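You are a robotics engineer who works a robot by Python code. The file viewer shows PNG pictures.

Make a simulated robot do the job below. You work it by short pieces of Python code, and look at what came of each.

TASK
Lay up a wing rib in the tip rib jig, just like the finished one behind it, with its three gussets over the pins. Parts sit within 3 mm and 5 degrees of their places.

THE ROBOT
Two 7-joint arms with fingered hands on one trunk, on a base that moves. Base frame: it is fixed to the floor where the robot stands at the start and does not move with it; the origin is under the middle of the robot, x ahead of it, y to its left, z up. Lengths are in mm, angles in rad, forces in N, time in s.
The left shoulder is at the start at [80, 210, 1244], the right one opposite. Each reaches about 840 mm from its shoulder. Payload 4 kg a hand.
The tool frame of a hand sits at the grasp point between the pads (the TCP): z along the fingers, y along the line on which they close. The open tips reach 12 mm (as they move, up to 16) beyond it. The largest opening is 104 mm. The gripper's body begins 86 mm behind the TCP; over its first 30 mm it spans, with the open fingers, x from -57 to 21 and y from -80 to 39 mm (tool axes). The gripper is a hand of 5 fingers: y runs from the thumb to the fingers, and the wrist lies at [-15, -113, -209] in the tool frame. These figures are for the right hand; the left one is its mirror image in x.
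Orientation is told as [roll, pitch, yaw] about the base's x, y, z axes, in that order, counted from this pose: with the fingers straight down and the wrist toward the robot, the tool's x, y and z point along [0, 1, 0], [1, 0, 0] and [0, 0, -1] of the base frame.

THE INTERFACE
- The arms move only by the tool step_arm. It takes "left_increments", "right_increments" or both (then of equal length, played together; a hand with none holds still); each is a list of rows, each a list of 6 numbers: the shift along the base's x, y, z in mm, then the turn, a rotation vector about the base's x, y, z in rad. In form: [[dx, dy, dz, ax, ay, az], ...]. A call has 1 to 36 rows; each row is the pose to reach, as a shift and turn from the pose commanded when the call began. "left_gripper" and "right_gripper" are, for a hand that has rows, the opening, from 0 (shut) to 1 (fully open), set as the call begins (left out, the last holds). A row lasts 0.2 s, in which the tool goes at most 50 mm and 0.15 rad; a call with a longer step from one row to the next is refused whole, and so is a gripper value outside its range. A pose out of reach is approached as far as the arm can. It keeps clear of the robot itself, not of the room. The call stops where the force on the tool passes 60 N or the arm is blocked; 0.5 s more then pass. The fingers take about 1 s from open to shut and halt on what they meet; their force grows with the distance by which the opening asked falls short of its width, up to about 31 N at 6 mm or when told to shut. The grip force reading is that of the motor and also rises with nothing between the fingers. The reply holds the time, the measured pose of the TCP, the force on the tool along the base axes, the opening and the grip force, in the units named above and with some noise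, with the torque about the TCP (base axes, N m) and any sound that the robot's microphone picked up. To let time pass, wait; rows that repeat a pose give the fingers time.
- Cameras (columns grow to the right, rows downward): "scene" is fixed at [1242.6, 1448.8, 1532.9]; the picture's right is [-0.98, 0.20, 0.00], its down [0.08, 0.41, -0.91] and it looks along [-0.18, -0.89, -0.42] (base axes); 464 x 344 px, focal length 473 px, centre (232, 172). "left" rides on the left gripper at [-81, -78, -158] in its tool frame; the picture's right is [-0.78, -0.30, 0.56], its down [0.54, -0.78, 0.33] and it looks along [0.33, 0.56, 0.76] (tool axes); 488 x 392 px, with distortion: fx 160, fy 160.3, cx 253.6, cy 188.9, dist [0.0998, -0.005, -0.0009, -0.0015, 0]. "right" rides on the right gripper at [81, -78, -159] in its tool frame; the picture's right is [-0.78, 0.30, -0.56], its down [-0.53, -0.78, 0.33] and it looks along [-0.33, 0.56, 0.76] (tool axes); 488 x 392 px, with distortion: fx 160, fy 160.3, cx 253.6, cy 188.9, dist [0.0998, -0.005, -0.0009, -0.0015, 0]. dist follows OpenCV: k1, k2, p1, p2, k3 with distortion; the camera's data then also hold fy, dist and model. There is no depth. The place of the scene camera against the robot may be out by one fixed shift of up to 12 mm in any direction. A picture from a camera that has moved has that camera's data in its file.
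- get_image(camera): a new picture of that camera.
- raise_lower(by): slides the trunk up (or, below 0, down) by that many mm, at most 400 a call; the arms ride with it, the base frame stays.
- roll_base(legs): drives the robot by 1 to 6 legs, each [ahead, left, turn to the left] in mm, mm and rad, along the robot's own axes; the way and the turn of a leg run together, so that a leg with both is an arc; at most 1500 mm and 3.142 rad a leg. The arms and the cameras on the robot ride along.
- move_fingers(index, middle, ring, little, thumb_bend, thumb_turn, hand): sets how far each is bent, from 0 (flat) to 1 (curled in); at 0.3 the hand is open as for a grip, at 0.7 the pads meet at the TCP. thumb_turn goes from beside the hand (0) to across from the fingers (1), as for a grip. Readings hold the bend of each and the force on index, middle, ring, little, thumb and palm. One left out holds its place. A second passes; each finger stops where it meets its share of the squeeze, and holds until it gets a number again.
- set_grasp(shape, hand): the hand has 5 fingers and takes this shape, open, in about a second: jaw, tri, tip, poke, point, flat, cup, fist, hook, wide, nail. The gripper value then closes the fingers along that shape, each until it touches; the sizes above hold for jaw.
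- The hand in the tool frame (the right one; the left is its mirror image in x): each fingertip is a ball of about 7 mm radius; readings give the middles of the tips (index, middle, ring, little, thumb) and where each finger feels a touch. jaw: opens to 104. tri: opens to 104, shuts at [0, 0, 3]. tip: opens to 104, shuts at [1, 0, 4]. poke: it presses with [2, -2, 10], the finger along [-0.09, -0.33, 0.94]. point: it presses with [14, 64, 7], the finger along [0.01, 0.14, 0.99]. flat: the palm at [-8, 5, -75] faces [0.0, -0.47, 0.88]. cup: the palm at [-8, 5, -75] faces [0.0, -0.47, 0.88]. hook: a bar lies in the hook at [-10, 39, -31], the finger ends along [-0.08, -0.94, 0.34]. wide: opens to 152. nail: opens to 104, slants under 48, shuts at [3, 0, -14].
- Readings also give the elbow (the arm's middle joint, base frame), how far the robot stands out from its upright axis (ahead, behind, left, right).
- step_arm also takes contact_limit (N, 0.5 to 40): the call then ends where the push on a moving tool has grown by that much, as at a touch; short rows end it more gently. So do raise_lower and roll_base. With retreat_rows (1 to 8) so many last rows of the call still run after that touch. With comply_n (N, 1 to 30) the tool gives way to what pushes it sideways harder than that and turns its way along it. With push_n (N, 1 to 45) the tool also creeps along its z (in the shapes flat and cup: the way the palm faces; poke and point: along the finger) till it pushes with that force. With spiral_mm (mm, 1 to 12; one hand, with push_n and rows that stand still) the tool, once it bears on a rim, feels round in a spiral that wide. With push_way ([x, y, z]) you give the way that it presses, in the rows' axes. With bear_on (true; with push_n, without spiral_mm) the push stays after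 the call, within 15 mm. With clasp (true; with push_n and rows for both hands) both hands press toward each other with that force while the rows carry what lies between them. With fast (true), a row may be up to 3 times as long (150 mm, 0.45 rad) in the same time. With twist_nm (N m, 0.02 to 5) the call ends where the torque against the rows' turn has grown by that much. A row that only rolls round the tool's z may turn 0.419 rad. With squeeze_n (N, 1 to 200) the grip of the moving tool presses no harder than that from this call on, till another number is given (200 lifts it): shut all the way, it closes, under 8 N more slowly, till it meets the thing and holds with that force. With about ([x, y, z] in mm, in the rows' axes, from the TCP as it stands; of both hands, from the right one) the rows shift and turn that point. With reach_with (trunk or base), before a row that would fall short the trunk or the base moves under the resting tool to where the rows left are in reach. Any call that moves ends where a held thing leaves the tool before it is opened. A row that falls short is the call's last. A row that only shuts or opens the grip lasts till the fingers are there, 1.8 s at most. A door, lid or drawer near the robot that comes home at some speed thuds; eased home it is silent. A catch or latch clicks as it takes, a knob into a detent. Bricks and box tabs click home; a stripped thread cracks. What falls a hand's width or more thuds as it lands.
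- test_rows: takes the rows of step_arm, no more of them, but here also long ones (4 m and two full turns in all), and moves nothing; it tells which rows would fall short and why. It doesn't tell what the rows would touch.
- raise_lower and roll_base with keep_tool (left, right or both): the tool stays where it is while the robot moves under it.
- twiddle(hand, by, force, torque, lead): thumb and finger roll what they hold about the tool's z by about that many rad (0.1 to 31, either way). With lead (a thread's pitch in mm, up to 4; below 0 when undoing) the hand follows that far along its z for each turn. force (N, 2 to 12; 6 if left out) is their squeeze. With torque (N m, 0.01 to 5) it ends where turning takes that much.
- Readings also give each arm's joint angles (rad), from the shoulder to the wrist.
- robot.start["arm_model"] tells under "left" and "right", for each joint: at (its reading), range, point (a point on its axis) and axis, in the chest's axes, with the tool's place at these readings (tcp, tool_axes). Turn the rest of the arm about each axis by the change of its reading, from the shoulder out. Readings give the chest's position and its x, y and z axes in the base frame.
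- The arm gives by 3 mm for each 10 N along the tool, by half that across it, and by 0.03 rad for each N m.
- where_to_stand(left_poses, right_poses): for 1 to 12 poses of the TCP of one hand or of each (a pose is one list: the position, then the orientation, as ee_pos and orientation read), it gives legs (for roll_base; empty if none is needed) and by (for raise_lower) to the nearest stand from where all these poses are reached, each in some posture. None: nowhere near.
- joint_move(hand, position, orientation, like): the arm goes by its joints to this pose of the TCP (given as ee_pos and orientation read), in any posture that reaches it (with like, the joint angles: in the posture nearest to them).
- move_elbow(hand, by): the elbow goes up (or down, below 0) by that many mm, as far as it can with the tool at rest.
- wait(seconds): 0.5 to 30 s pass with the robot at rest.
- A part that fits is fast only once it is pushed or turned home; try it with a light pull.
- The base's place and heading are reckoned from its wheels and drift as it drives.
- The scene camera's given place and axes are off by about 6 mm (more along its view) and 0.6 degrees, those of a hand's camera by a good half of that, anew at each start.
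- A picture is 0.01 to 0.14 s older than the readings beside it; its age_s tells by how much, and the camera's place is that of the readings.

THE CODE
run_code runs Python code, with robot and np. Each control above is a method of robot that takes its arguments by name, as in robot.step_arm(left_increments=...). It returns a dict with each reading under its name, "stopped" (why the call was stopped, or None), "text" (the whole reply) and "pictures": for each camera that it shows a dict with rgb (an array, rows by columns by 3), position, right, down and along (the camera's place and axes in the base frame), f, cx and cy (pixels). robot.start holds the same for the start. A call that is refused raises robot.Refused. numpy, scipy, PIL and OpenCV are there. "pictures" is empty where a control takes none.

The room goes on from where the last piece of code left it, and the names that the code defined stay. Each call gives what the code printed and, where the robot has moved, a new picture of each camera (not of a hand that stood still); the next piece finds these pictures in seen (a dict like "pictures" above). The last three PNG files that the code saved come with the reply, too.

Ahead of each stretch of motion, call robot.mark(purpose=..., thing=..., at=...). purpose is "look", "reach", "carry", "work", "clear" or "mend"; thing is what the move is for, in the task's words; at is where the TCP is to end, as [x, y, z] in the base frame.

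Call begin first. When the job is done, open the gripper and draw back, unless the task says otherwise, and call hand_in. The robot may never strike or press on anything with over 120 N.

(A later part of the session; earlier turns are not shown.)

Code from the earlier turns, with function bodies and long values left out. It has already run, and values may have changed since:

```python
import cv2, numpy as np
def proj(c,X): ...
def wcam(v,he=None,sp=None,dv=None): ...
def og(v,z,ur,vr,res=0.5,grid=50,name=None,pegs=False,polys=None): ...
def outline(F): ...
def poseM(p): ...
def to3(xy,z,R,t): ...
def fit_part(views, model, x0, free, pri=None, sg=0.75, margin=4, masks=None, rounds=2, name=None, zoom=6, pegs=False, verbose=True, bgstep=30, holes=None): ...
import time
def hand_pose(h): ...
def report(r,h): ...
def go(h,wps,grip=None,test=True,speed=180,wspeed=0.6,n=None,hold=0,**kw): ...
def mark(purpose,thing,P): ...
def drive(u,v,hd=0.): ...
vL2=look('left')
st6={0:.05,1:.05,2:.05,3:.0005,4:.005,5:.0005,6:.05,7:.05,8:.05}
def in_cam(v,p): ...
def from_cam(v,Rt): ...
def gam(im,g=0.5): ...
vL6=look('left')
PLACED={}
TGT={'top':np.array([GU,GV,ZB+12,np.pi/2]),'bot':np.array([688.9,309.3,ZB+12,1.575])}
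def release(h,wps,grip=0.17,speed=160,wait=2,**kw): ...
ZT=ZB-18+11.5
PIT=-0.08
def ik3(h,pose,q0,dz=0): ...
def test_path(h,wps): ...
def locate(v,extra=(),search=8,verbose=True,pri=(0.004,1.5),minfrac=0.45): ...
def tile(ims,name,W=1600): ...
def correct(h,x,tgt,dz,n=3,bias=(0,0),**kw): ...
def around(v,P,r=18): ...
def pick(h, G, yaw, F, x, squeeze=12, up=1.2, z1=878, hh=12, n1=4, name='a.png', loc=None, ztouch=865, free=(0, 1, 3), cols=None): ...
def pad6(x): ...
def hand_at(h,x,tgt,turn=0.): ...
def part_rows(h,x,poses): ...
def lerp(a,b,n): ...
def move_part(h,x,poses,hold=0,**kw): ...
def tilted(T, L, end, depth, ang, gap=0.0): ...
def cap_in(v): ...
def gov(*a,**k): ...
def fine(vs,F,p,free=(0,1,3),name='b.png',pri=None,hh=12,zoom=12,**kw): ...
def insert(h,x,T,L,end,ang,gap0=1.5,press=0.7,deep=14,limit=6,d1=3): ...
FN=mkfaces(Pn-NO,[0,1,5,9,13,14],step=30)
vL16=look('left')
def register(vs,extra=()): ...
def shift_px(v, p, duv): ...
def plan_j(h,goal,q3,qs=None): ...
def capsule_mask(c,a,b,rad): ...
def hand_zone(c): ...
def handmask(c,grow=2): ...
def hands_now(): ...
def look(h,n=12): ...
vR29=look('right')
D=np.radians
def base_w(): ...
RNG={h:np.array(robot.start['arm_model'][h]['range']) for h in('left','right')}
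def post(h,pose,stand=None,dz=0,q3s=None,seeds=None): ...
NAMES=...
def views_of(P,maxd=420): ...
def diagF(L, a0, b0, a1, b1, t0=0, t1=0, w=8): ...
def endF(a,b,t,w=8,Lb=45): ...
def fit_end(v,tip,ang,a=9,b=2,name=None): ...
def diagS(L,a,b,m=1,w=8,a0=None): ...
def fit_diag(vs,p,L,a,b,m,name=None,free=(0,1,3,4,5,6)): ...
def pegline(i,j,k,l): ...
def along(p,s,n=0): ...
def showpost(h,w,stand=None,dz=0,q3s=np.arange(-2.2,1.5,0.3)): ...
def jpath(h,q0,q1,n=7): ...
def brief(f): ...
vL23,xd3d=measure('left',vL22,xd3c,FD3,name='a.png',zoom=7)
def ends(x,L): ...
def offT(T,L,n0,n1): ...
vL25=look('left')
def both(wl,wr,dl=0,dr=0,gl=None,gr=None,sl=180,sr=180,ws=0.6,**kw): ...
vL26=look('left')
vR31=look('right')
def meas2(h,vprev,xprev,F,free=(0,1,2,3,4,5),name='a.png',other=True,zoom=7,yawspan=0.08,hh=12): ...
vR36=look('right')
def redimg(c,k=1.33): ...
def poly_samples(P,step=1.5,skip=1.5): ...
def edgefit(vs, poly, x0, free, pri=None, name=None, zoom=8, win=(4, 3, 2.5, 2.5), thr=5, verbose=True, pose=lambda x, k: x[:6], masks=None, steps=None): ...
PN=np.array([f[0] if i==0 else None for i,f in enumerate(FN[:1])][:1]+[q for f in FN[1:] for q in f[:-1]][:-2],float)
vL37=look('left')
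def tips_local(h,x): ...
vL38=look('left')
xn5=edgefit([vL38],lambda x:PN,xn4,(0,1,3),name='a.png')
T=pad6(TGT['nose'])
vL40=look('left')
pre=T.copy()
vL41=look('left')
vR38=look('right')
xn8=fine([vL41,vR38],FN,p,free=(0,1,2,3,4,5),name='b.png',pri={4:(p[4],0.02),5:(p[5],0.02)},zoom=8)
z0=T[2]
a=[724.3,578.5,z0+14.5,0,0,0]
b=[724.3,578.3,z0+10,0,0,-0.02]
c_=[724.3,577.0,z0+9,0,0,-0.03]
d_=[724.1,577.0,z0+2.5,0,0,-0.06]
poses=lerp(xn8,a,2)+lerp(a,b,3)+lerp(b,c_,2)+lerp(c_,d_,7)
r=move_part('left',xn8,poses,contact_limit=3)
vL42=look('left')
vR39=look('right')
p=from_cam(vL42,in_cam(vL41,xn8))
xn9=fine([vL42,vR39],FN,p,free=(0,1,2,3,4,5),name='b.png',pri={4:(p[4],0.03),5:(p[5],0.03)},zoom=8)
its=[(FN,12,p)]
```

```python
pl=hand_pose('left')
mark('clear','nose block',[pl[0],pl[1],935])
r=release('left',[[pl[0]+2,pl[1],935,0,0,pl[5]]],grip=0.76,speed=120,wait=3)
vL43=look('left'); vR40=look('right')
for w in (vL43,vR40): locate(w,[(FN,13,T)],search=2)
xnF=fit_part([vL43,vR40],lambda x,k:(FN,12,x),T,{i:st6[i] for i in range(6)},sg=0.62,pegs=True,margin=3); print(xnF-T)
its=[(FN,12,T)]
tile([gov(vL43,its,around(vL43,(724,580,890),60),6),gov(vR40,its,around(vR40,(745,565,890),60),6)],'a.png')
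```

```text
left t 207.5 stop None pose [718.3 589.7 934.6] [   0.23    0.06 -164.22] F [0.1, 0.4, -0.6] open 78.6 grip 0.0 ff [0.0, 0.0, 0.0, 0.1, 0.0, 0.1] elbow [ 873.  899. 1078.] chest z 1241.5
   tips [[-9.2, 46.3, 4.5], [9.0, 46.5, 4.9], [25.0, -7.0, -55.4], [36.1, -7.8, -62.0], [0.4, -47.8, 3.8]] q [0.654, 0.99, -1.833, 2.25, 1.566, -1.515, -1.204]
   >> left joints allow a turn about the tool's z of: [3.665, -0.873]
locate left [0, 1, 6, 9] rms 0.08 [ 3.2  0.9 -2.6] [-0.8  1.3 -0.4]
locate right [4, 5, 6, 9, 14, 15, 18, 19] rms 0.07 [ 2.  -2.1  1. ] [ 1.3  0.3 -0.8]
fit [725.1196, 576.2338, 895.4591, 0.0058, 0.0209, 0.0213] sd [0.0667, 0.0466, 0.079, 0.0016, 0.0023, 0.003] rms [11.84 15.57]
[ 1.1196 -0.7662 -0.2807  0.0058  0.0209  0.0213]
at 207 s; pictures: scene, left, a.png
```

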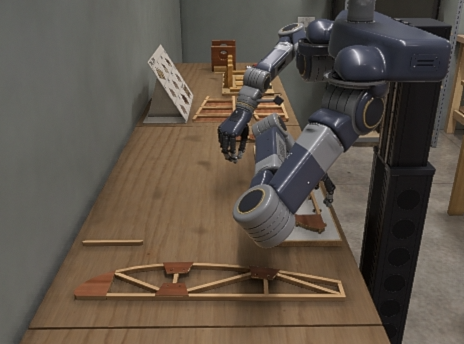

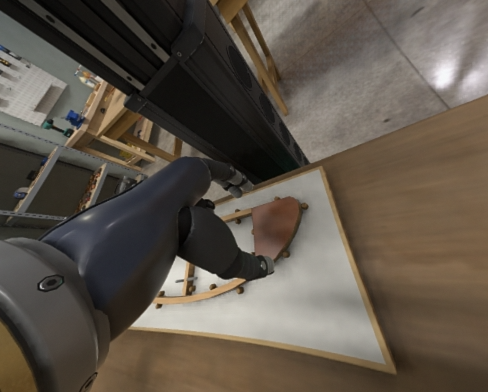

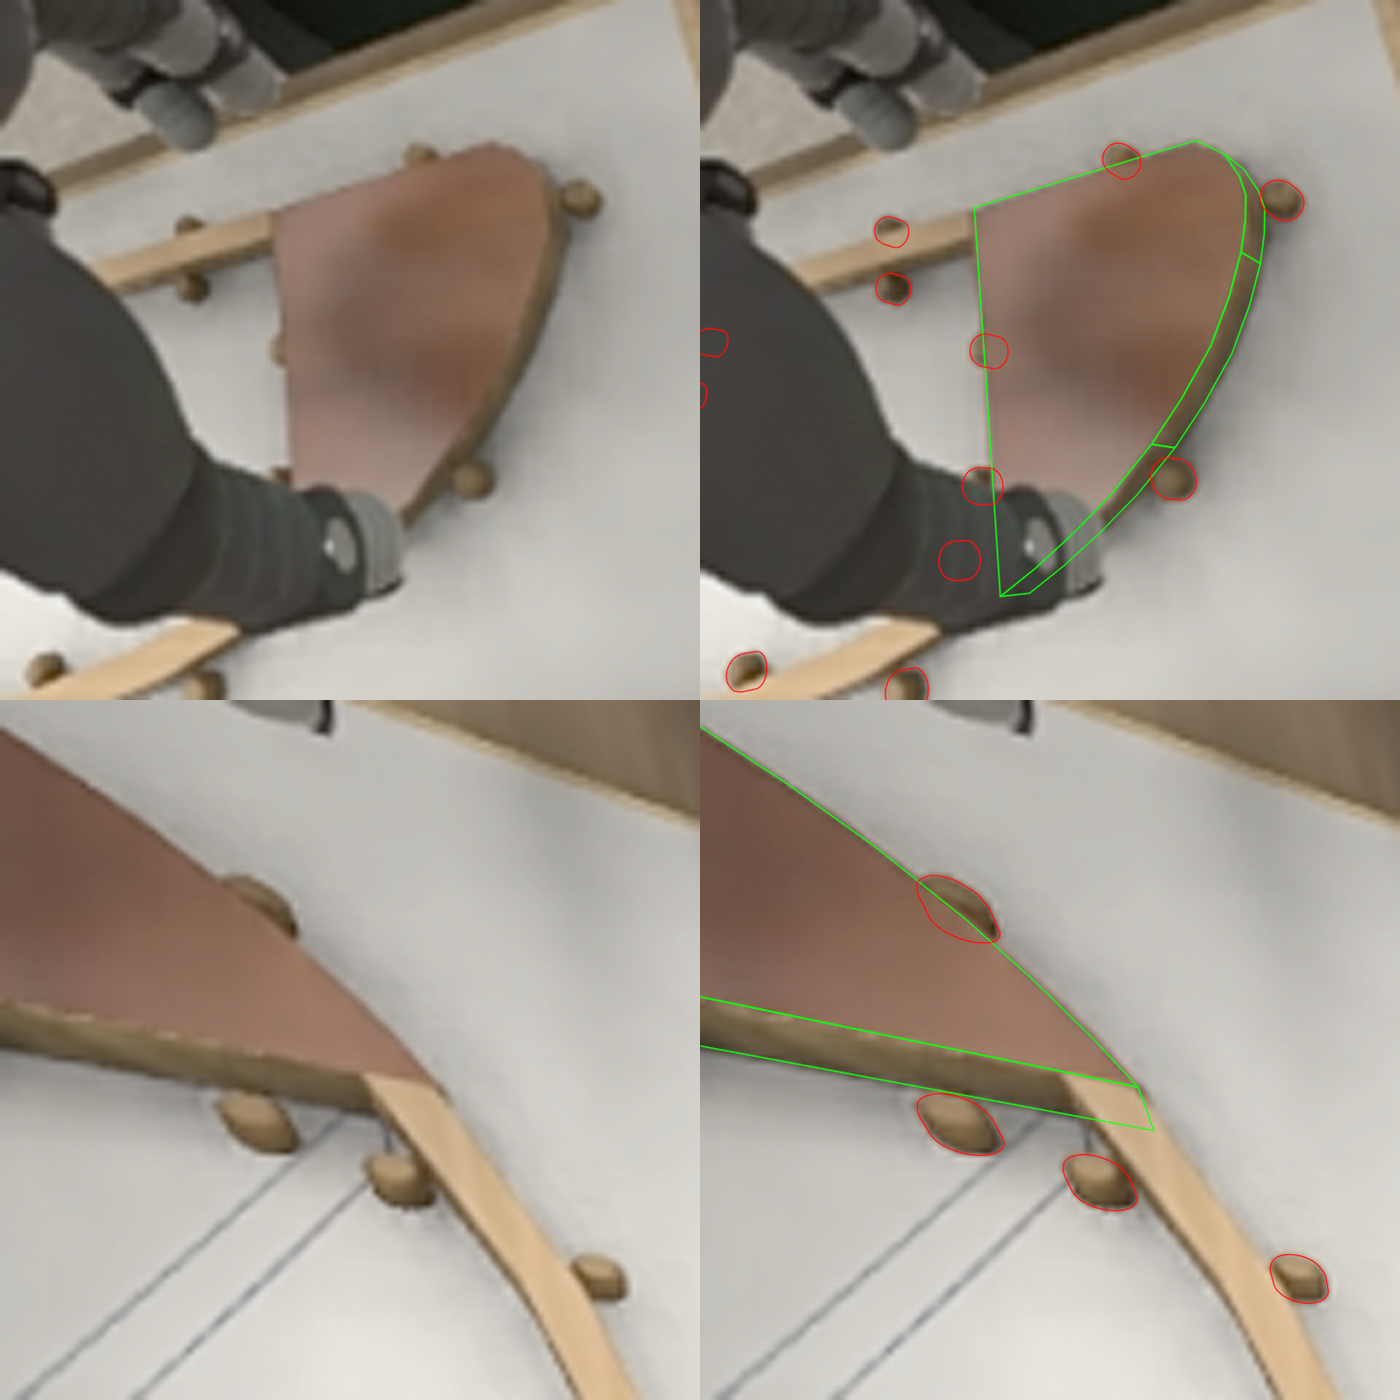

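```python
PLACED['nose']=(FN,12,TGT['nose'])
L1=152.5; FD1=diagS(L1,8,2,1); xd1=pad6([1225,661,ZT,0.012])
for v in (vL16,vL6,vL2): x=fit_diag([v],xd1[:4],153,8,2,1)
G1=along(xd1,-20)
mark('reach','front diagonal',[*G1,875])
r=go('left',[[850,610,960,0,-0.03,D(-140)],[G1[0]-25,G1[1],935,0,PIT,D(-92)],[*G1,905,0,PIT,xd1[3]-np.pi/2]],grip=0.2,speed=220)
vL44=look('left')
xd1b=fit_part([vL44],lambda x,k:(FD1,12,x),xd1,{i:st6[i] for i in (0,1,3)},sg=0.62,margin=5,rounds=3,name='a.png',zoom=8)
```

```text
fit [1452.8794, 661.5629, 877.2398, 0.0062, 611.873, 472.2875, 8.322] sd [9.391, 0.1065, 0.0004, 18.7667, 20.3276, 0.665] rms [4.18]
fit [1225.0, 661.0, 877.2398, 0.012, 153.0, 8.0, 8.0] sd [10.3017, 0.1413, 0.0013, 20.5235, 281.1326, 0.7135] rms [5.92]
fit [1223.8471, 662.4083, 877.2398, 0.0107, 152.416, 7.1209, 7.7312] sd [0.2365, 0.054, 0.0009, 0.4692, 1.383, 0.8547] rms [4.52]
left t 212.1 stop None pose [1205.8  659.9  904.9] [ -0.23  -4.7  -89.27] F [0.6, 0.2, -0.6] open 20.0 grip 0.1 ff [0.0, 0.0, 0.0, 0.0, 0.1, 0.0] elbow [ 934.  848. 1133.] chest z 1241.9
   tips [[-9.1, 18.4, 4.1], [9.3, 18.3, 3.2], [25.7, -6.9, -55.9], [35.8, -8.2, -61.3], [-0.4, -18.1, 3.5]] q [0.389, 1.23, -1.25, 0.557, 1.859, -1.37, -1.534]
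   >> left joints allow a turn about the tool's z of: [0.175, -3.491]
fit [1224.4197, 658.4167, 877.2398, 0.0049, 0.0, 0.0] sd [0.0898, 0.0548, 0.0011] rms [5.36]
at 212 s; pictures: scene, left, a.png
```

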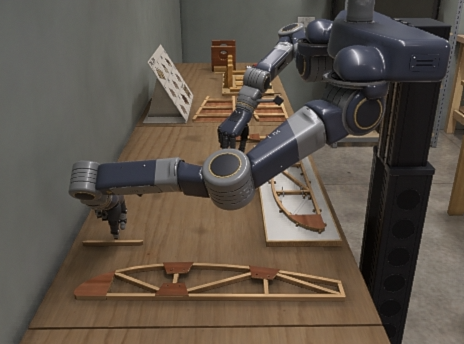

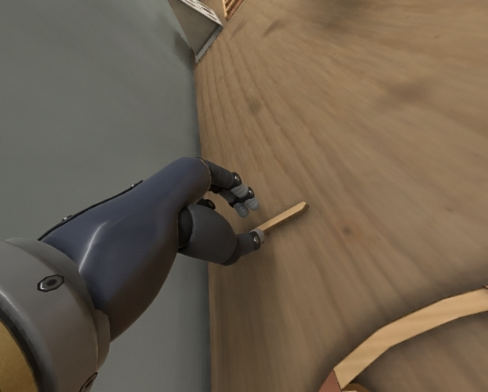

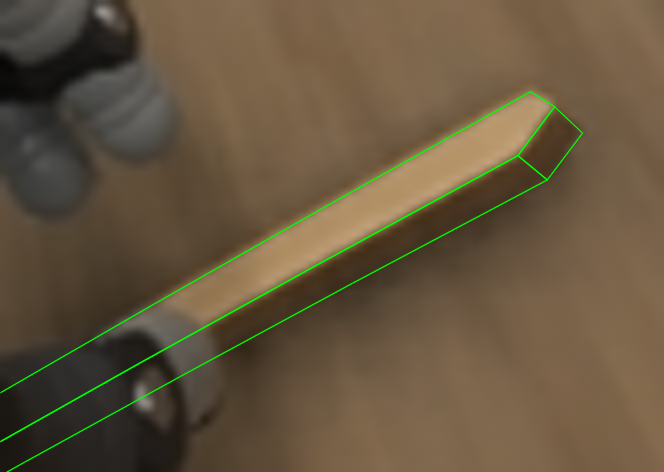

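```python
vL45,xd1c=pick('left',(-23,0),xd1b[3]-np.pi/2,FD1,xd1b,squeeze=12)
```

```text
left t 215.2 stop stopped in row 12 (left hand): the force on the tool changed by as much as was asked; the commanded pose now lies on the row's line, as far along as the tool got pose [1200.   660.5  873.5] [  0.11  -4.76 -89.79] F [-0.9, -0.3, 0.0] open 19.9 grip 0.0 ff [0.0, 0.1, 0.0, 0.0, 0.0, 0.0] elbow [ 933.  846. 1123.] chest z 1241.8
   tips [[-9.1, 18.4, 4.1], [9.3, 18.3, 3.2], [25.7, -6.9, -55.9], [35.8, -8.2, -61.3], [-0.4, -18.1, 3.5]] q [0.377, 1.176, -1.241, 0.529, 1.836, -1.339, -1.592]
   >> left joints allow a turn about the tool's z of: [0.175, -3.491]
   >> stopped in row 12 (left hand): the force on the tool changed by as much as was asked; the commanded pose now lies on the row's line, as far along as the tool got
fit [1224.7589, 658.257, 877.2398, 0.0013] sd [0.0825, 0.0582, 0.0011] rms [10.58]
offset [ 1.7 -2.3]
left t 216.7 stop None pose [1201.9  657.3  874.6] [  0.11  -4.76 -89.79] F [-0.4, 0.2, 0.3] open 2.9 grip 12.5 ff [5.3, 6.0, 0.1, 0.0, 11.2, 0.0] elbow [ 933.  844. 1120.] chest z 1241.9
   tips [[-7.9, 8.3, 4.2], [8.1, 8.7, 3.7], [25.2, -6.5, -59.1], [36.1, -8.3, -65.1], [-1.7, -8.9, 2.6]] q [0.37, 1.18, -1.237, 0.524, 1.836, -1.339, -1.59]
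   >> left joints allow a turn about the tool's z of: [0.175, -3.491]
[[-8.6, 5.0, 4.2], [8.5, 3.9, 4.2], None, None, [-0.4, -4.0, 2.6]]
fit [1222.6732, 659.3492, 877.2398, 0.0592] sd [0.0792, 0.033, 0.0006] rms [6.05]
at 217 s; pictures: scene, left, c.png, a.png
```

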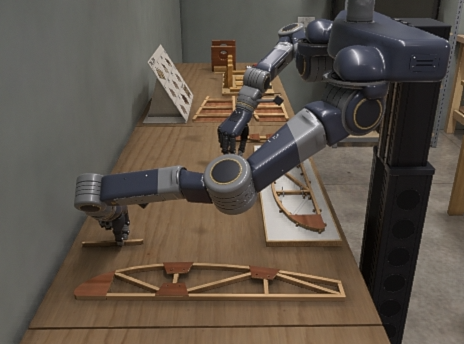

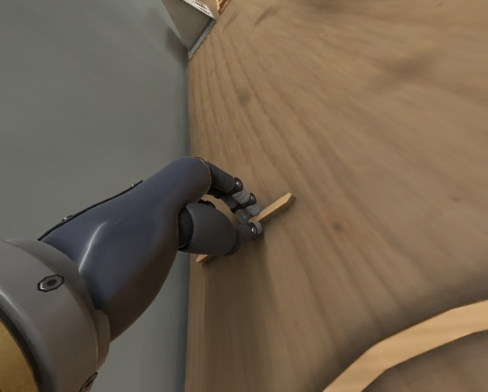

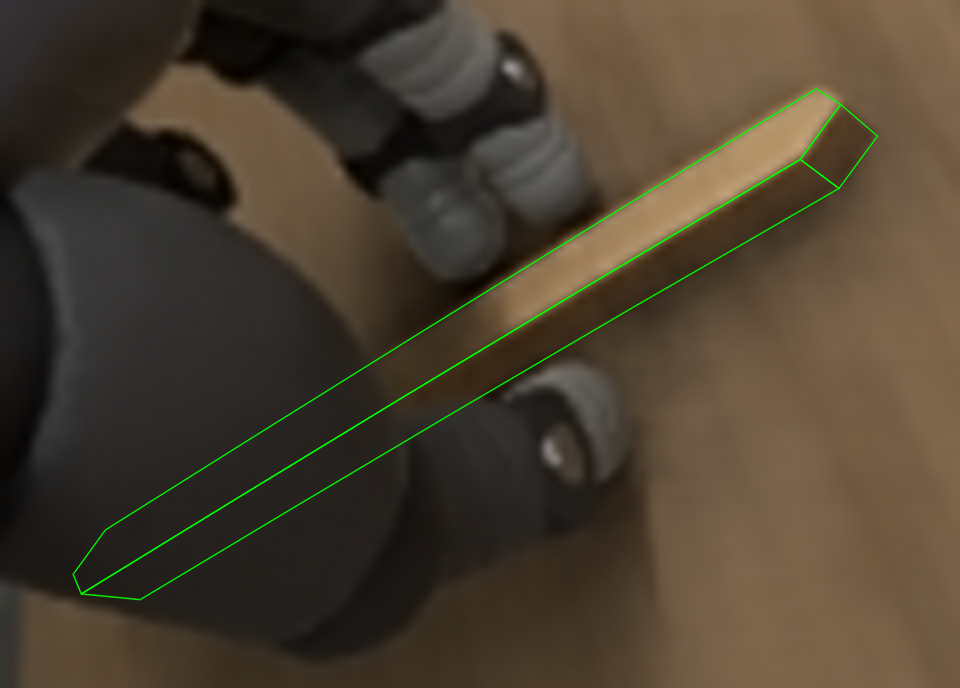

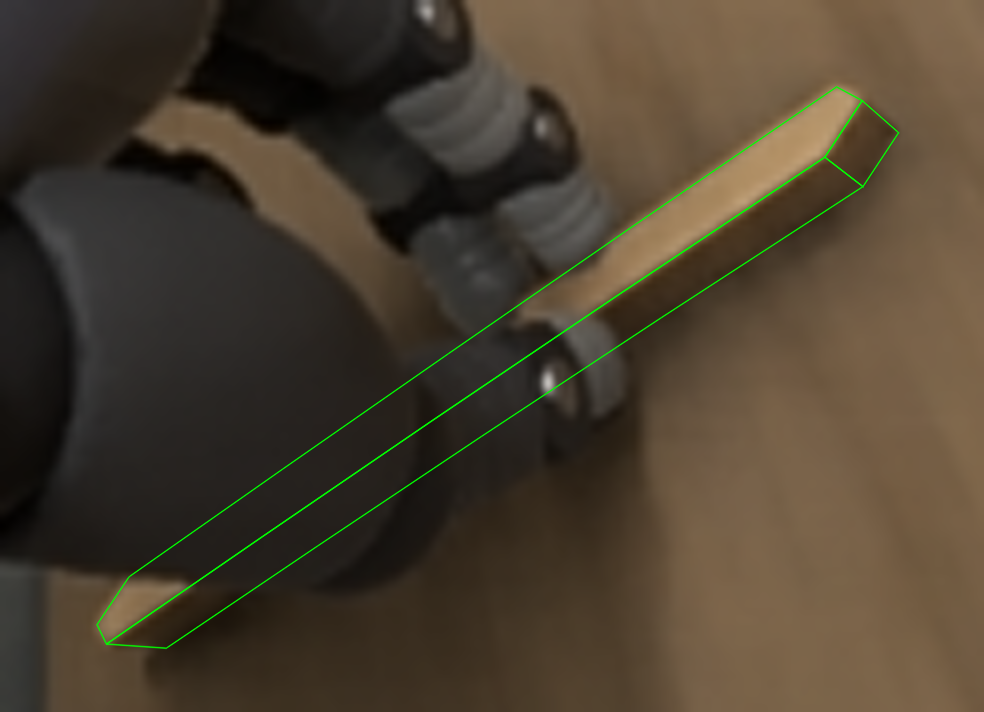

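```python
print([(a,b) for a,b,_ in views_of((750,-85,890))[:8]]); print([(a,b) for a,b,_ in views_of((820,-85,890))[:8]]); print([(a,b) for a,b,_ in views_of((890,-85,890))[:8]])
ims=[]
for v in (vR36,vR29,vL25,vL26,vL37,vR31):
    c=wcam(v); q=proj(c,np.array([[u_,v_,885.] for u_ in(715,930) for v_ in(-135,-35)])); lo=np.clip(q.min(0)-6,0,None).astype(int); hi=np.minimum(q.max(0)+6,[488,392]).astype(int)
    z=min(6,760/(hi-lo).max()); im=gam(cv2.resize(c['rgb'][lo[1]:hi[1],lo[0]:hi[0]],None,fx=z,fy=z,interpolation=cv2.INTER_CUBIC),0.75).copy(); cv2.putText(im,NAMES.get(id(v),'?'),(5,20),0,0.6,(255,255,255),1); ims.append(im)
tile(ims[:3],'a.png'); tile(ims[3:],'b.png')
```

```text
[(0.73, 'vR27'), (0.73, 'vR28'), (0.73, 'vR29'), (0.72, 'vR26'), (0.49, 'vR12'), (0.43, 'vL18'), (0.42, 'vL19'), (0.42, 'vL20')]
[(0.54, 'vR26'), (0.54, 'vR27'), (0.54, 'vR28'), (0.54, 'vR29'), (0.37, 'vL19'), (0.37, 'vL20'), (0.3, 'vR1'), (0.27, 'vR0')]
[(0.62, 'vR7'), (0.51, 'vR2'), (0.43, 'vR26'), (0.43, 'vR27'), (0.43, 'vR28'), (0.43, 'vR29'), (0.27, 'vR1'), (0.24, 'vR0')]
at 217 s; pictures: a.png, b.png
```

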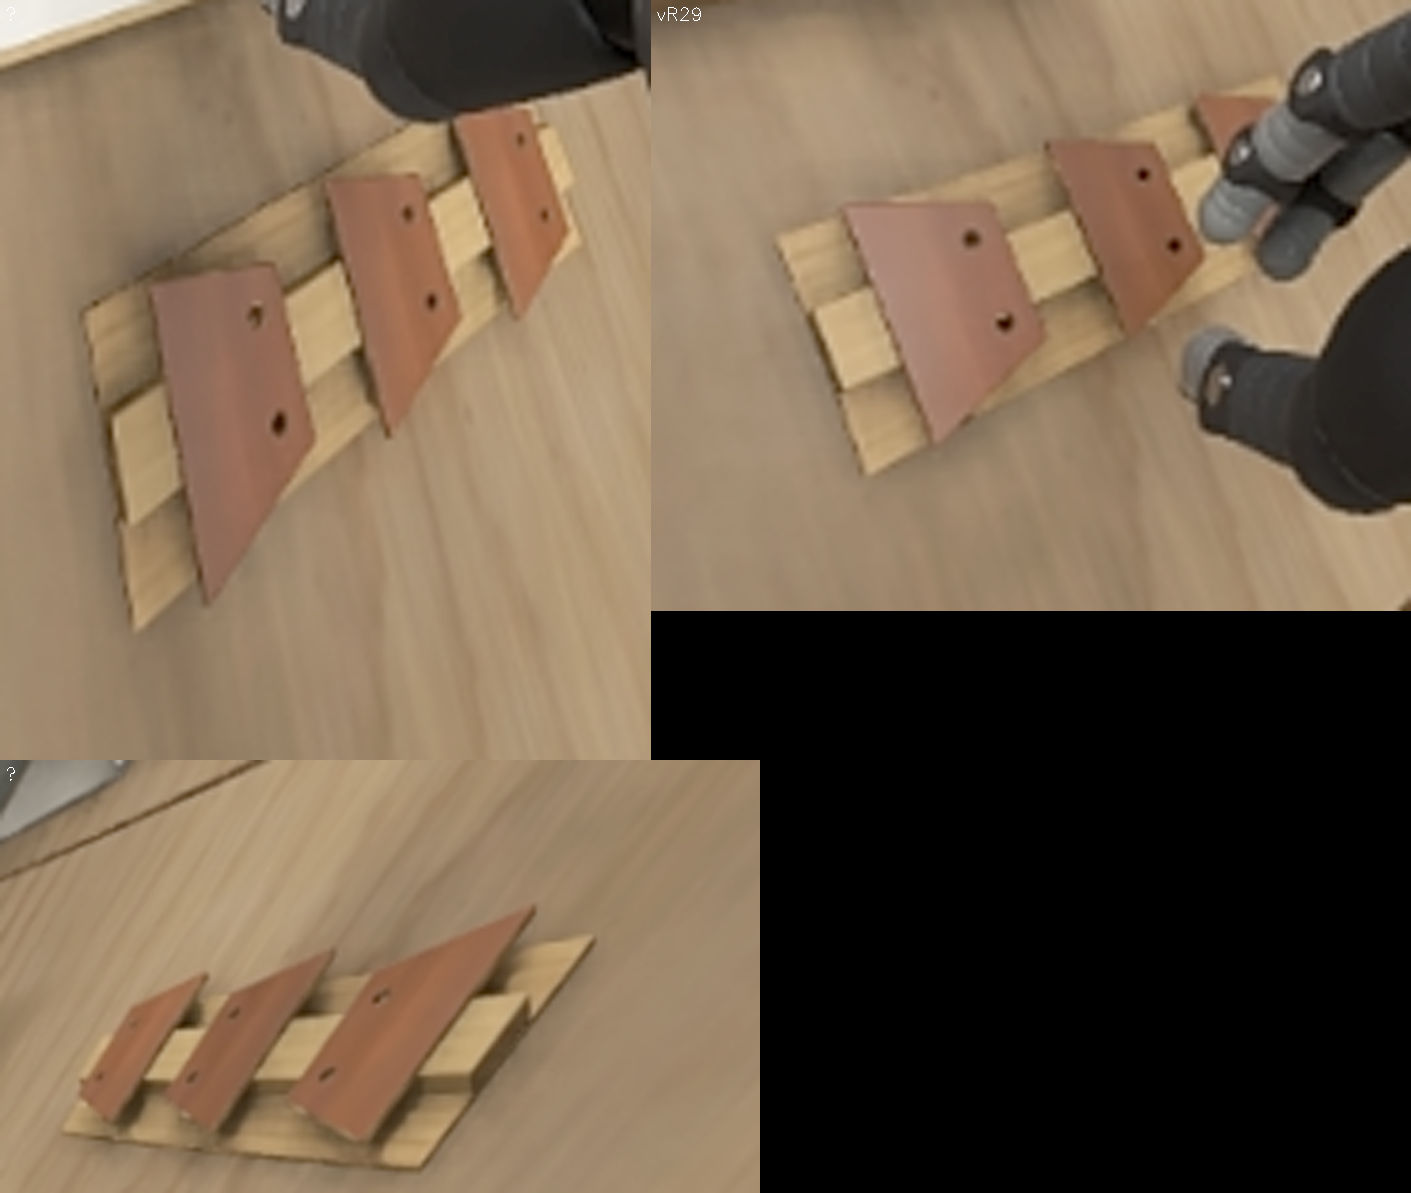

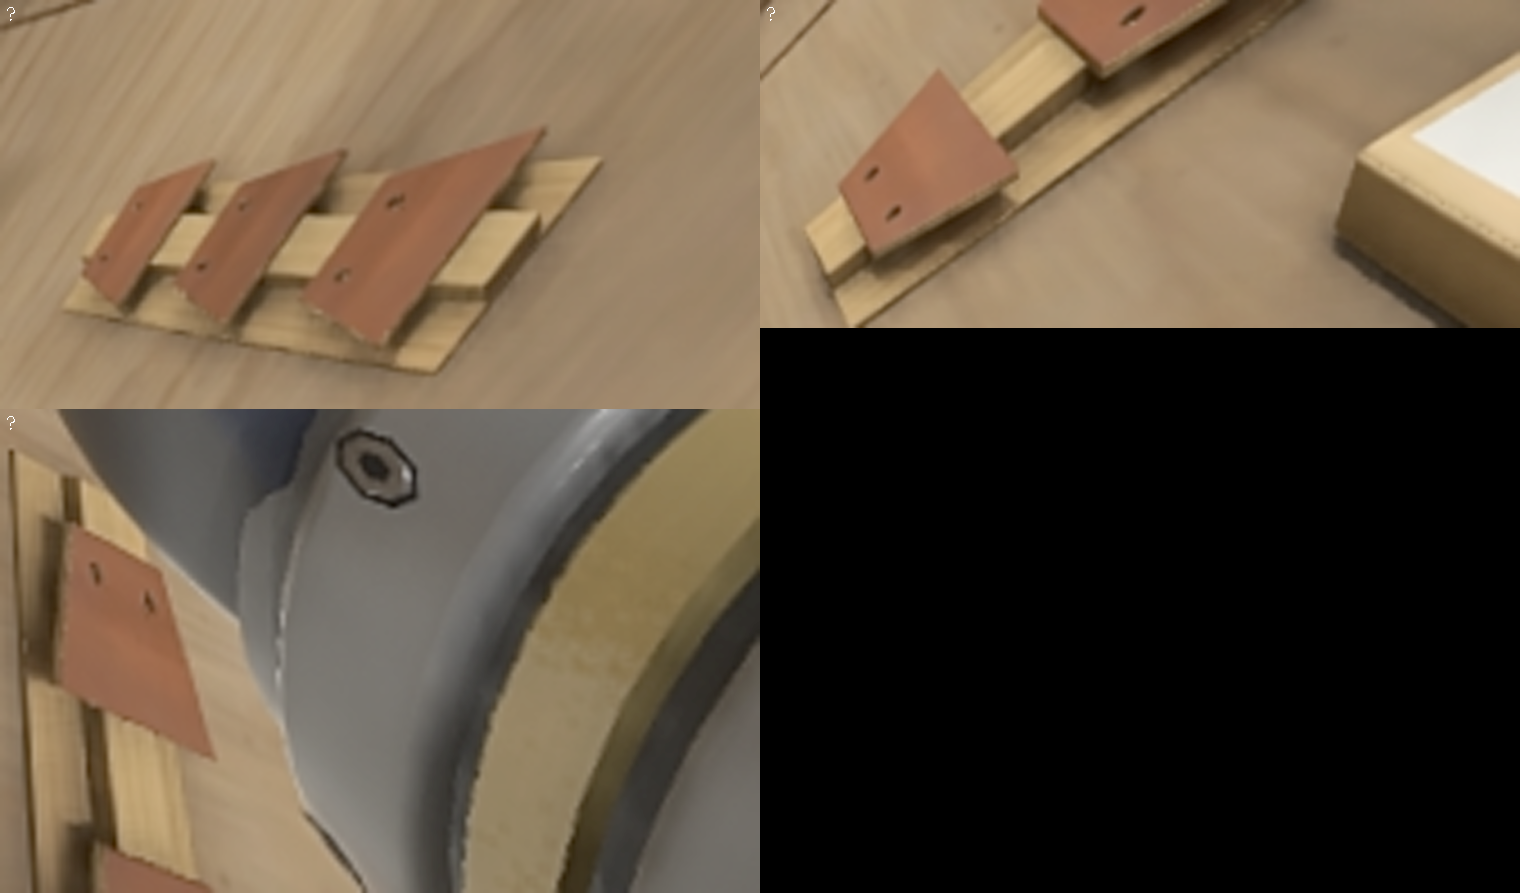

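```python
NAMES.update({id(v):k for k,v in list(globals().items()) if isinstance(v,dict) and 'cam' in v and (k.startswith(('vL','vR','S')) )})
ims=[]
for v in (vR36,vR29,vL25,vL26,vL23):
    im=og(v,879,(700,940),(-130,-35),res=0.3,grid=20); cv2.putText(im,NAMES[id(v)],(5,40),0,0.6,(255,255,255),1); ims.append(im)
tile(ims,'a.png')
```

```text
at 217 s; pictures: a.png
```

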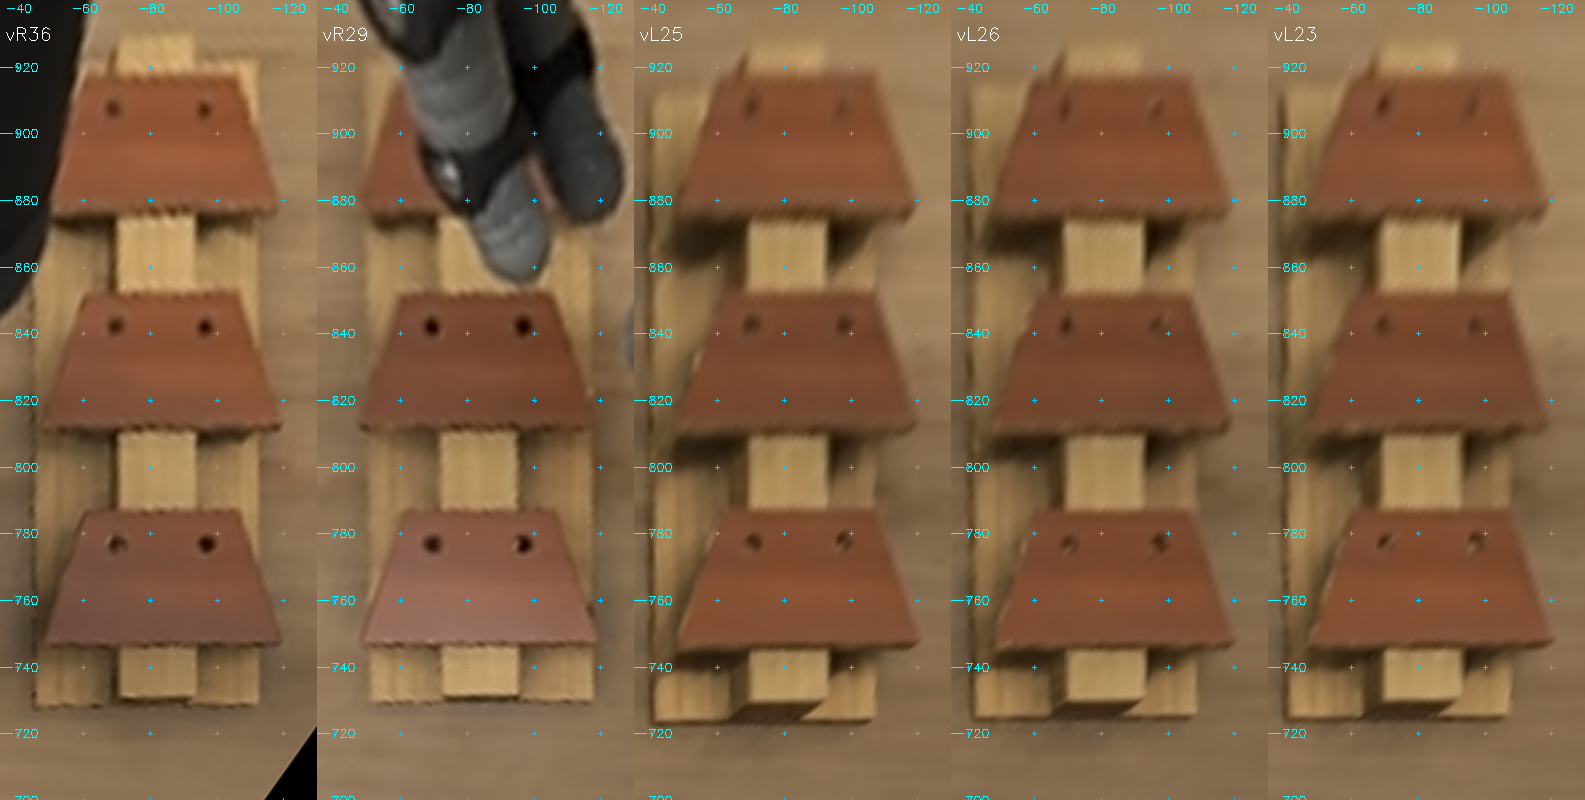

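```python
Q3=np.array([-2.2,-2.0,-1.7,-1.4,-1.0,-0.5,0,0.5])
def bm(h,w,stand,dz=0):
    o=post(h,w,stand,dz,q3s=Q3); return ' '.join('%.1f:%.2f'%(q[2],m) for m,q in o if m>0.12)
def post(h,pose,stand=None,dz=0,q3s=None):
    pose=np.array(pose,float).copy()
    if stand is not None: pose[:2]-=np.array(stand)-base_w()
    out=[]
    for q3 in q3s:
        best=None
        for s in ([0.3,1.0,0,1.6,1.0,-1.2,-0.3],[0.8,1.0,0,1.6,1.0,-1.8,-2.2],[0,0.8,0,1.8,0,-1.8,0],[0,1.0,0,1.6,0.5,-1.8,1.5]):
            q=np.array(s,float); q[2]=q3; r=ik3(h,pose,q,dz)
            if not r[1]: continue
            q=np.array(r[0]); m=np.minimum(q-RNG[h][:,0],RNG[h][:,1]-q).min()
            if best is None or m>best[0]: best=(m,q)
        if best: out.append(best)
    return out
for stand in [(420,200),(420,280),(460,280)]:
    print('STAND',stand)
    print(' d1 left   ',bm('left',[717,474,892,0,PIT,D(-28)],stand))
    for nm,P in (('pickA',(766,-83,880)),('pickC',(896,-83,880)),('bot',(704,423,898)),('top',(782,423,898)),('rear',(764,225,898))):
        for y in (0,180): print(' ',nm,y,bm('right',[*P,0,0,D(y-(10 if nm=='rear' else 0))],stand))
```

```text
STAND (420, 200)
 d1 left    -0.5:0.14 0.0:0.24 0.5:0.34
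  pickA 0 -0.5:0.35 0.0:0.35 0.5:0.35
  pickA 180 -2.2:0.37 -2.0:0.35
  pickC 0 -2.2:0.37 -2.0:0.57 -1.7:0.50 -1.4:0.51 -1.0:0.67 -0.5:0.64 0.0:0.62 0.5:0.61
  pickC 180 -2.0:0.15
  bot 0 -2.2:0.37 -2.0:0.52 -1.7:0.33 -1.4:0.21 -1.0:0.15 -0.5:0.19 0.0:0.28 0.5:0.20
  bot 180 -2.2:0.17 -2.0:0.38 -1.7:0.43 -1.4:0.36 -1.0:0.26 -0.5:0.15
  top 0 -2.2:0.37 -2.0:0.57 -1.7:0.47 -1.4:0.36 -1.0:0.30 -0.5:0.33 0.0:0.41 0.5:0.39
  top 180 
  rear 0 -2.2:0.37 -2.0:0.37 -1.0:0.13 -0.5:0.19 0.0:0.24 0.5:0.29
  rear 180 -2.2:0.32 -2.0:0.55 -1.7:0.48 -1.4:0.27
STAND (420, 280)
 d1 left    -0.5:0.22 0.0:0.22 0.5:0.22
  pickA 0 -0.5:0.46 0.0:0.47 0.5:0.49
  pickA 180 -2.2:0.20 -2.0:0.25
  pickC 0 -2.2:0.37 -2.0:0.49 -1.7:0.38 -1.4:0.39 -1.0:0.57 -0.5:0.63 0.0:0.59 0.5:0.55
  pickC 180 
  bot 0 -2.2:0.37 -2.0:0.44 -1.7:0.20 -0.5:0.14 0.0:0.22 0.5:0.17
  bot 180 -2.2:0.25 -2.0:0.47 -1.7:0.51 -1.4:0.36 -1.0:0.16
  top 0 -2.2:0.37 -2.0:0.57 -1.7:0.37 -1.4:0.25 -1.0:0.22 -0.5:0.27 0.0:0.35 0.5:0.39
  top 180 -2.2:0.25 -2.0:0.42 -1.7:0.35 -1.4:0.26 -1.0:0.15
  rear 0 -2.2:0.37 -2.0:0.28 -1.0:0.35 -0.5:0.34 0.0:0.33 0.5:0.32
  rear 180 -2.2:0.37 -2.0:0.57 -1.7:0.40 -1.4:0.15
STAND (460, 280)
 d1 left    0.0:0.15 0.5:0.15
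  pickA 0 -0.5:0.36 0.0:0.42 0.5:0.42
  pickA 180 -2.2:0.25 -2.0:0.28
  pickC 0 -2.2:0.37 -2.0:0.33 -1.7:0.19 -1.4:0.20 -1.0:0.43 -0.5:0.58 0.0:0.55 0.5:0.52
  pickC 180 
  bot 0 -2.2:0.37 -2.0:0.38 -1.7:0.12 0.0:0.15
  bot 180 -2.2:0.25 -2.0:0.48 -1.7:0.58 -1.4:0.40 -1.0:0.18
  top 0 -2.2:0.37 -2.0:0.50 -1.7:0.28 -1.4:0.16 -1.0:0.14 -0.5:0.20 0.0:0.29 0.5:0.28
  top 180 -2.2:0.25 -2.0:0.46 -1.7:0.44 -1.4:0.31 -1.0:0.15
  rear 0 -2.2:0.37 -1.0:0.38 -0.5:0.31 0.0:0.27 0.5:0.23
  rear 180 -2.2:0.37 -2.0:0.57 -1.7:0.42 -1.4:0.13
at 217 s; pictures: none, as the robot has not moved
```

```python
Q3=np.array([-2.0,-1.5,-0.8,0])
t0=time.time()
def bmx(h,w,stand,dz=0):
    o={round(float(q[2]),1):m for m,q in post(h,w,stand,dz,q3s=Q3)}; return '/'.join('%2d'%max(0,round(o.get(round(float(k),1),0)*100)) for k in Q3)
print('d1 from here',[bmx('left',[717,474,892,0,PIT,D(-28)],base_w(),dz) for dz in (0,60,120)])
print('stand dz | d1 | pickA0 | pickB0 | bot0 | top180 | rear170')
for stand in [(370,230),(370,300),(410,160),(410,240),(410,310),(450,160),(450,240)]:
    for dz in (0,70):
        print(stand,dz,' | '.join([bmx('left',[717,474,892,0,PIT,D(-28)],stand,dz)]+[bmx('right',[*P,0,0,D(y)],stand,dz) for P,y in (((766,-83,875),0),((831,-83,875),0),((704,423,893),0),((782,423,893),180),((764,225,893),170))]))
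print(time.time()-t0)
```

```text
d1 from here [' 0/ 0/38/ 0', ' 0/ 0/55/ 0', ' 0/ 0/54/ 0']
stand dz | d1 | pickA0 | pickB0 | bot0 | top180 | rear170
(370, 230) 0  0/ 0/29/40 | 17/ 0/53/53 | 51/35/65/61 | 57/29/23/35 |  0/ 0/ 0/ 0 | 54/28/ 0/ 0
(370, 230) 70  0/ 0/10/58 |  0/ 0/44/71 | 44/25/73/85 | 57/43/41/52 |  0/ 0/ 0/ 0 | 57/35/ 6/ 0
(370, 300) 0  0/ 0/32/32 | 12/ 0/41/51 | 41/28/63/58 | 51/20/20/31 | 28/21/11/ 2 | 52/20/ 0/ 0
(370, 300) 70  0/ 0/ 0/51 |  2/ 0/35/74 | 38/25/61/80 | 54/35/41/50 |  0/ 0/ 0/ 0 | 56/27/ 0/ 0
(410, 160) 0  0/ 0/ 1/16 |  0/ 0/35/35 | 48/ 0/53/53 | 57/35/26/36 |  0/ 0/ 0/ 0 | 51/37/ 2/ 0
(410, 160) 70  0/ 0/ 0/37 |  0/ 0/ 0/54 |  0/ 0/70/70 | 57/49/43/51 |  0/ 0/ 0/ 0 | 57/44/15/ 0
(410, 240) 0  0/ 0/ 2/30 |  0/ 0/32/45 | 31/ 8/60/59 | 50/20/15/27 |  9/10/ 9/ 9 | 57/29/ 0/ 0
(410, 240) 70  0/ 0/ 0/49 |  0/ 0/15/63 | 16/ 0/55/78 | 55/34/34/45 |  0/ 0/ 0/ 0 | 57/35/ 1/ 0
(410, 310) 0  0/ 0/ 0/21 |  0/ 0/23/46 | 23/ 9/48/53 | 42/ 9/13/24 | 44/29/ 5/ 0 | 57/19/ 0/ 0
(410, 310) 70  0/ 0/ 0/42 |  0/ 0/15/69 | 18/ 0/45/75 | 44/27/35/44 | 46/36/20/ 7 | 57/24/ 0/ 0
(450, 160) 0  0/ 0/ 0/ 7 |  0/ 0/ 0/26 |  0/ 0/42/42 | 52/28/19/30 |  0/ 0/ 0/ 0 | 54/41/ 1/ 0
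(450, 160) 70  0/ 0/ 0/27 |  0/ 0/ 0/46 |  0/ 0/48/60 | 57/42/37/42 |  0/ 0/ 0/ 0 | 57/46/13/ 0
(450, 240) 0  0/ 0/ 0/23 |  0/ 0/ 6/36 |  5/ 0/45/51 | 44/12/ 8/21 | 42/33/16/ 1 | 57/30/ 0/ 0
(450, 240) 70  0/ 0/ 0/43 |  0/ 0/ 0/55 |  0/ 0/33/68 | 49/26/27/38 | 21/21/21/21 | 57/33/ 0/ 0
30.8755886554718
at 217 s; pictures: none, as the robot has not moved
```

```python
TGT['d1']=np.array([727.94,495.15,TGT['p2'][2],D(62.33)]); T=pad6(TGT['d1']); Th=T.copy(); Th[2]+=27
hov=hand_at('left',xd1c,Th,turn=D(59)); seat=hand_at('left',xd1c,T,turn=D(59)); print(hov,seat)
showpost('left',seat,q3s=[-2.3,-2.15,-1.2,-1.0,-0.8,-0.6,-0.4,-0.2])
pl=hand_pose('left'); wps=[[pl[0]-10,pl[1]-2,912,*pl[3:]],[900,580,955,0,PIT,D(-55)],[hov[0]+10,hov[1]+6,hov[2]+14,*hov[3:]],hov]
print(test_path('left',wps+[seat]))
print(hand_pose('right'))
```

```text
[718.9779 476.2483 920.1      0.002   -0.083   -0.5385] [718.9779 476.2483 893.1      0.002   -0.083   -0.5385]
   [-0.85  1.48 -2.3   2.2   0.72 -1.74  2.75] 0.25 [ 879.  514. 1229.]
   [-0.58  1.15 -2.15  2.2   0.4  -1.96  2.38] 0.05 [ 911.  589. 1128.]
   [-0.57 -0.51 -1.    2.2  -0.97 -1.37  0.8 ] 0.37 [550. 829. 985.]
   [-0.91 -0.33 -0.8   2.2  -0.87 -1.54  0.94] 0.37 [615. 827. 963.]
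   [-1.17 -0.26 -0.6   2.2  -0.82 -1.62  1.  ] 0.37 [645. 822. 957.]
   [-1.41 -0.23 -0.4   2.2  -0.78 -1.67  1.05] 0.34 [666. 818. 954.]
   [-1.65 -0.22 -0.2   2.2  -0.75 -1.71  1.09] 0.22 [682. 813. 953.]
every row is in reach
[906.5995 365.2508 974.7      0.001   -0.003    0.8669]
at 217 s; pictures: scene
```

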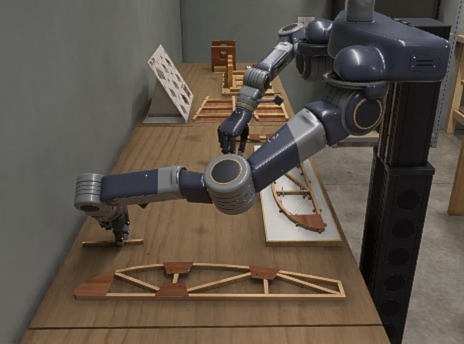

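```python
mark('carry','front diagonal',seat)
r=go('left',[[pl[0]-8,pl[1],910,*pl[3:]],[1045,705,962,0,PIT,D(-62)]],speed=170)
SC=np.array([398,302.])
r=drive(*SC); report(r,'left')
vL46=look('left'); vR41=look('right')
p=from_cam(vL46,in_cam(vL45,xd1c)); register([vL46,vR41],[(FD1,13,p)])
p=from_cam(vL46,in_cam(vL45,xd1c)); print(p,hand_pose('left'),hand_pose('right'),base_w())
xd1d=fine([vL46],FD1,p,name='b.png',zoom=7)
tile([gov(vL46,list(PLACED.values()),(200,0,488,392),2),gov(vR41,list(PLACED.values()),(0,0,300,392),2)],'a.png',W=1300)
```

```text
left t 218.8 stop None pose [1044.8  707.3  962.6] [ -0.34  -4.41 -61.77] F [-0.4, 0.3, -0.3] open 2.6 grip 11.6 ff [5.0, 6.2, 0.0, 0.0, 11.3, 0.1] elbow [ 755.  978. 1096.] chest z 1243.1
   tips [[-7.9, 8.3, 4.2], [7.9, 8.0, 3.9], [24.8, -4.5, -65.7], [36.7, -4.3, -70.6], [-1.7, -8.9, 2.6]] q [1.21, 1.061, -1.45, 1.773, 1.497, -1.173, -0.632]
   >> left joints allow a turn about the tool's z of: [2.793, -1.92]
drive None at [394.7 298.4   0. ] 0.007199999999999984
left t 221.2 stop None pose [847.6 487.  964.2] [ -0.06  -4.53 -61.54] F [-0.2, -0.5, 0.4] open 3.1 grip 12.1 ff [5.2, 6.6, 0.0, 0.0, 11.7, 0.0] elbow [ 560.  758. 1091.] chest z 1243.6
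   tips [[-9.2, 8.6, 4.5], [7.9, 8.0, 3.9], [24.8, -4.5, -65.7], [36.7, -4.3, -70.6], [0.0, -8.6, 3.3]] q [1.211, 1.059, -1.45, 1.777, 1.496, -1.171, -0.632]
stand [-2.625   0.066  -0.0123] [('left', 14, [0.8, 0.6, -0.9], [0.1, -0.4, 0.2]), ('right', 8, [0.6, 1.2, 1.7], [-0.1, 0.4, 0.7])] rms 0.08
[871.0567 500.3039 966.3799   0.5505   0.0016   0.0018] [852.5413 488.7458 964.2     -0.001   -0.079   -1.0751] [716.1047 146.4372 975.2      0.      -0.005    0.8719] [399.4053 300.6271]
fit [870.8614, 499.9479, 966.3799, 0.537, 0.0016, 0.0018] sd [0.0722, 0.0549, 0.0006] rms [5.18]
at 221 s; pictures: scene, right, left, b.png, a.png
```

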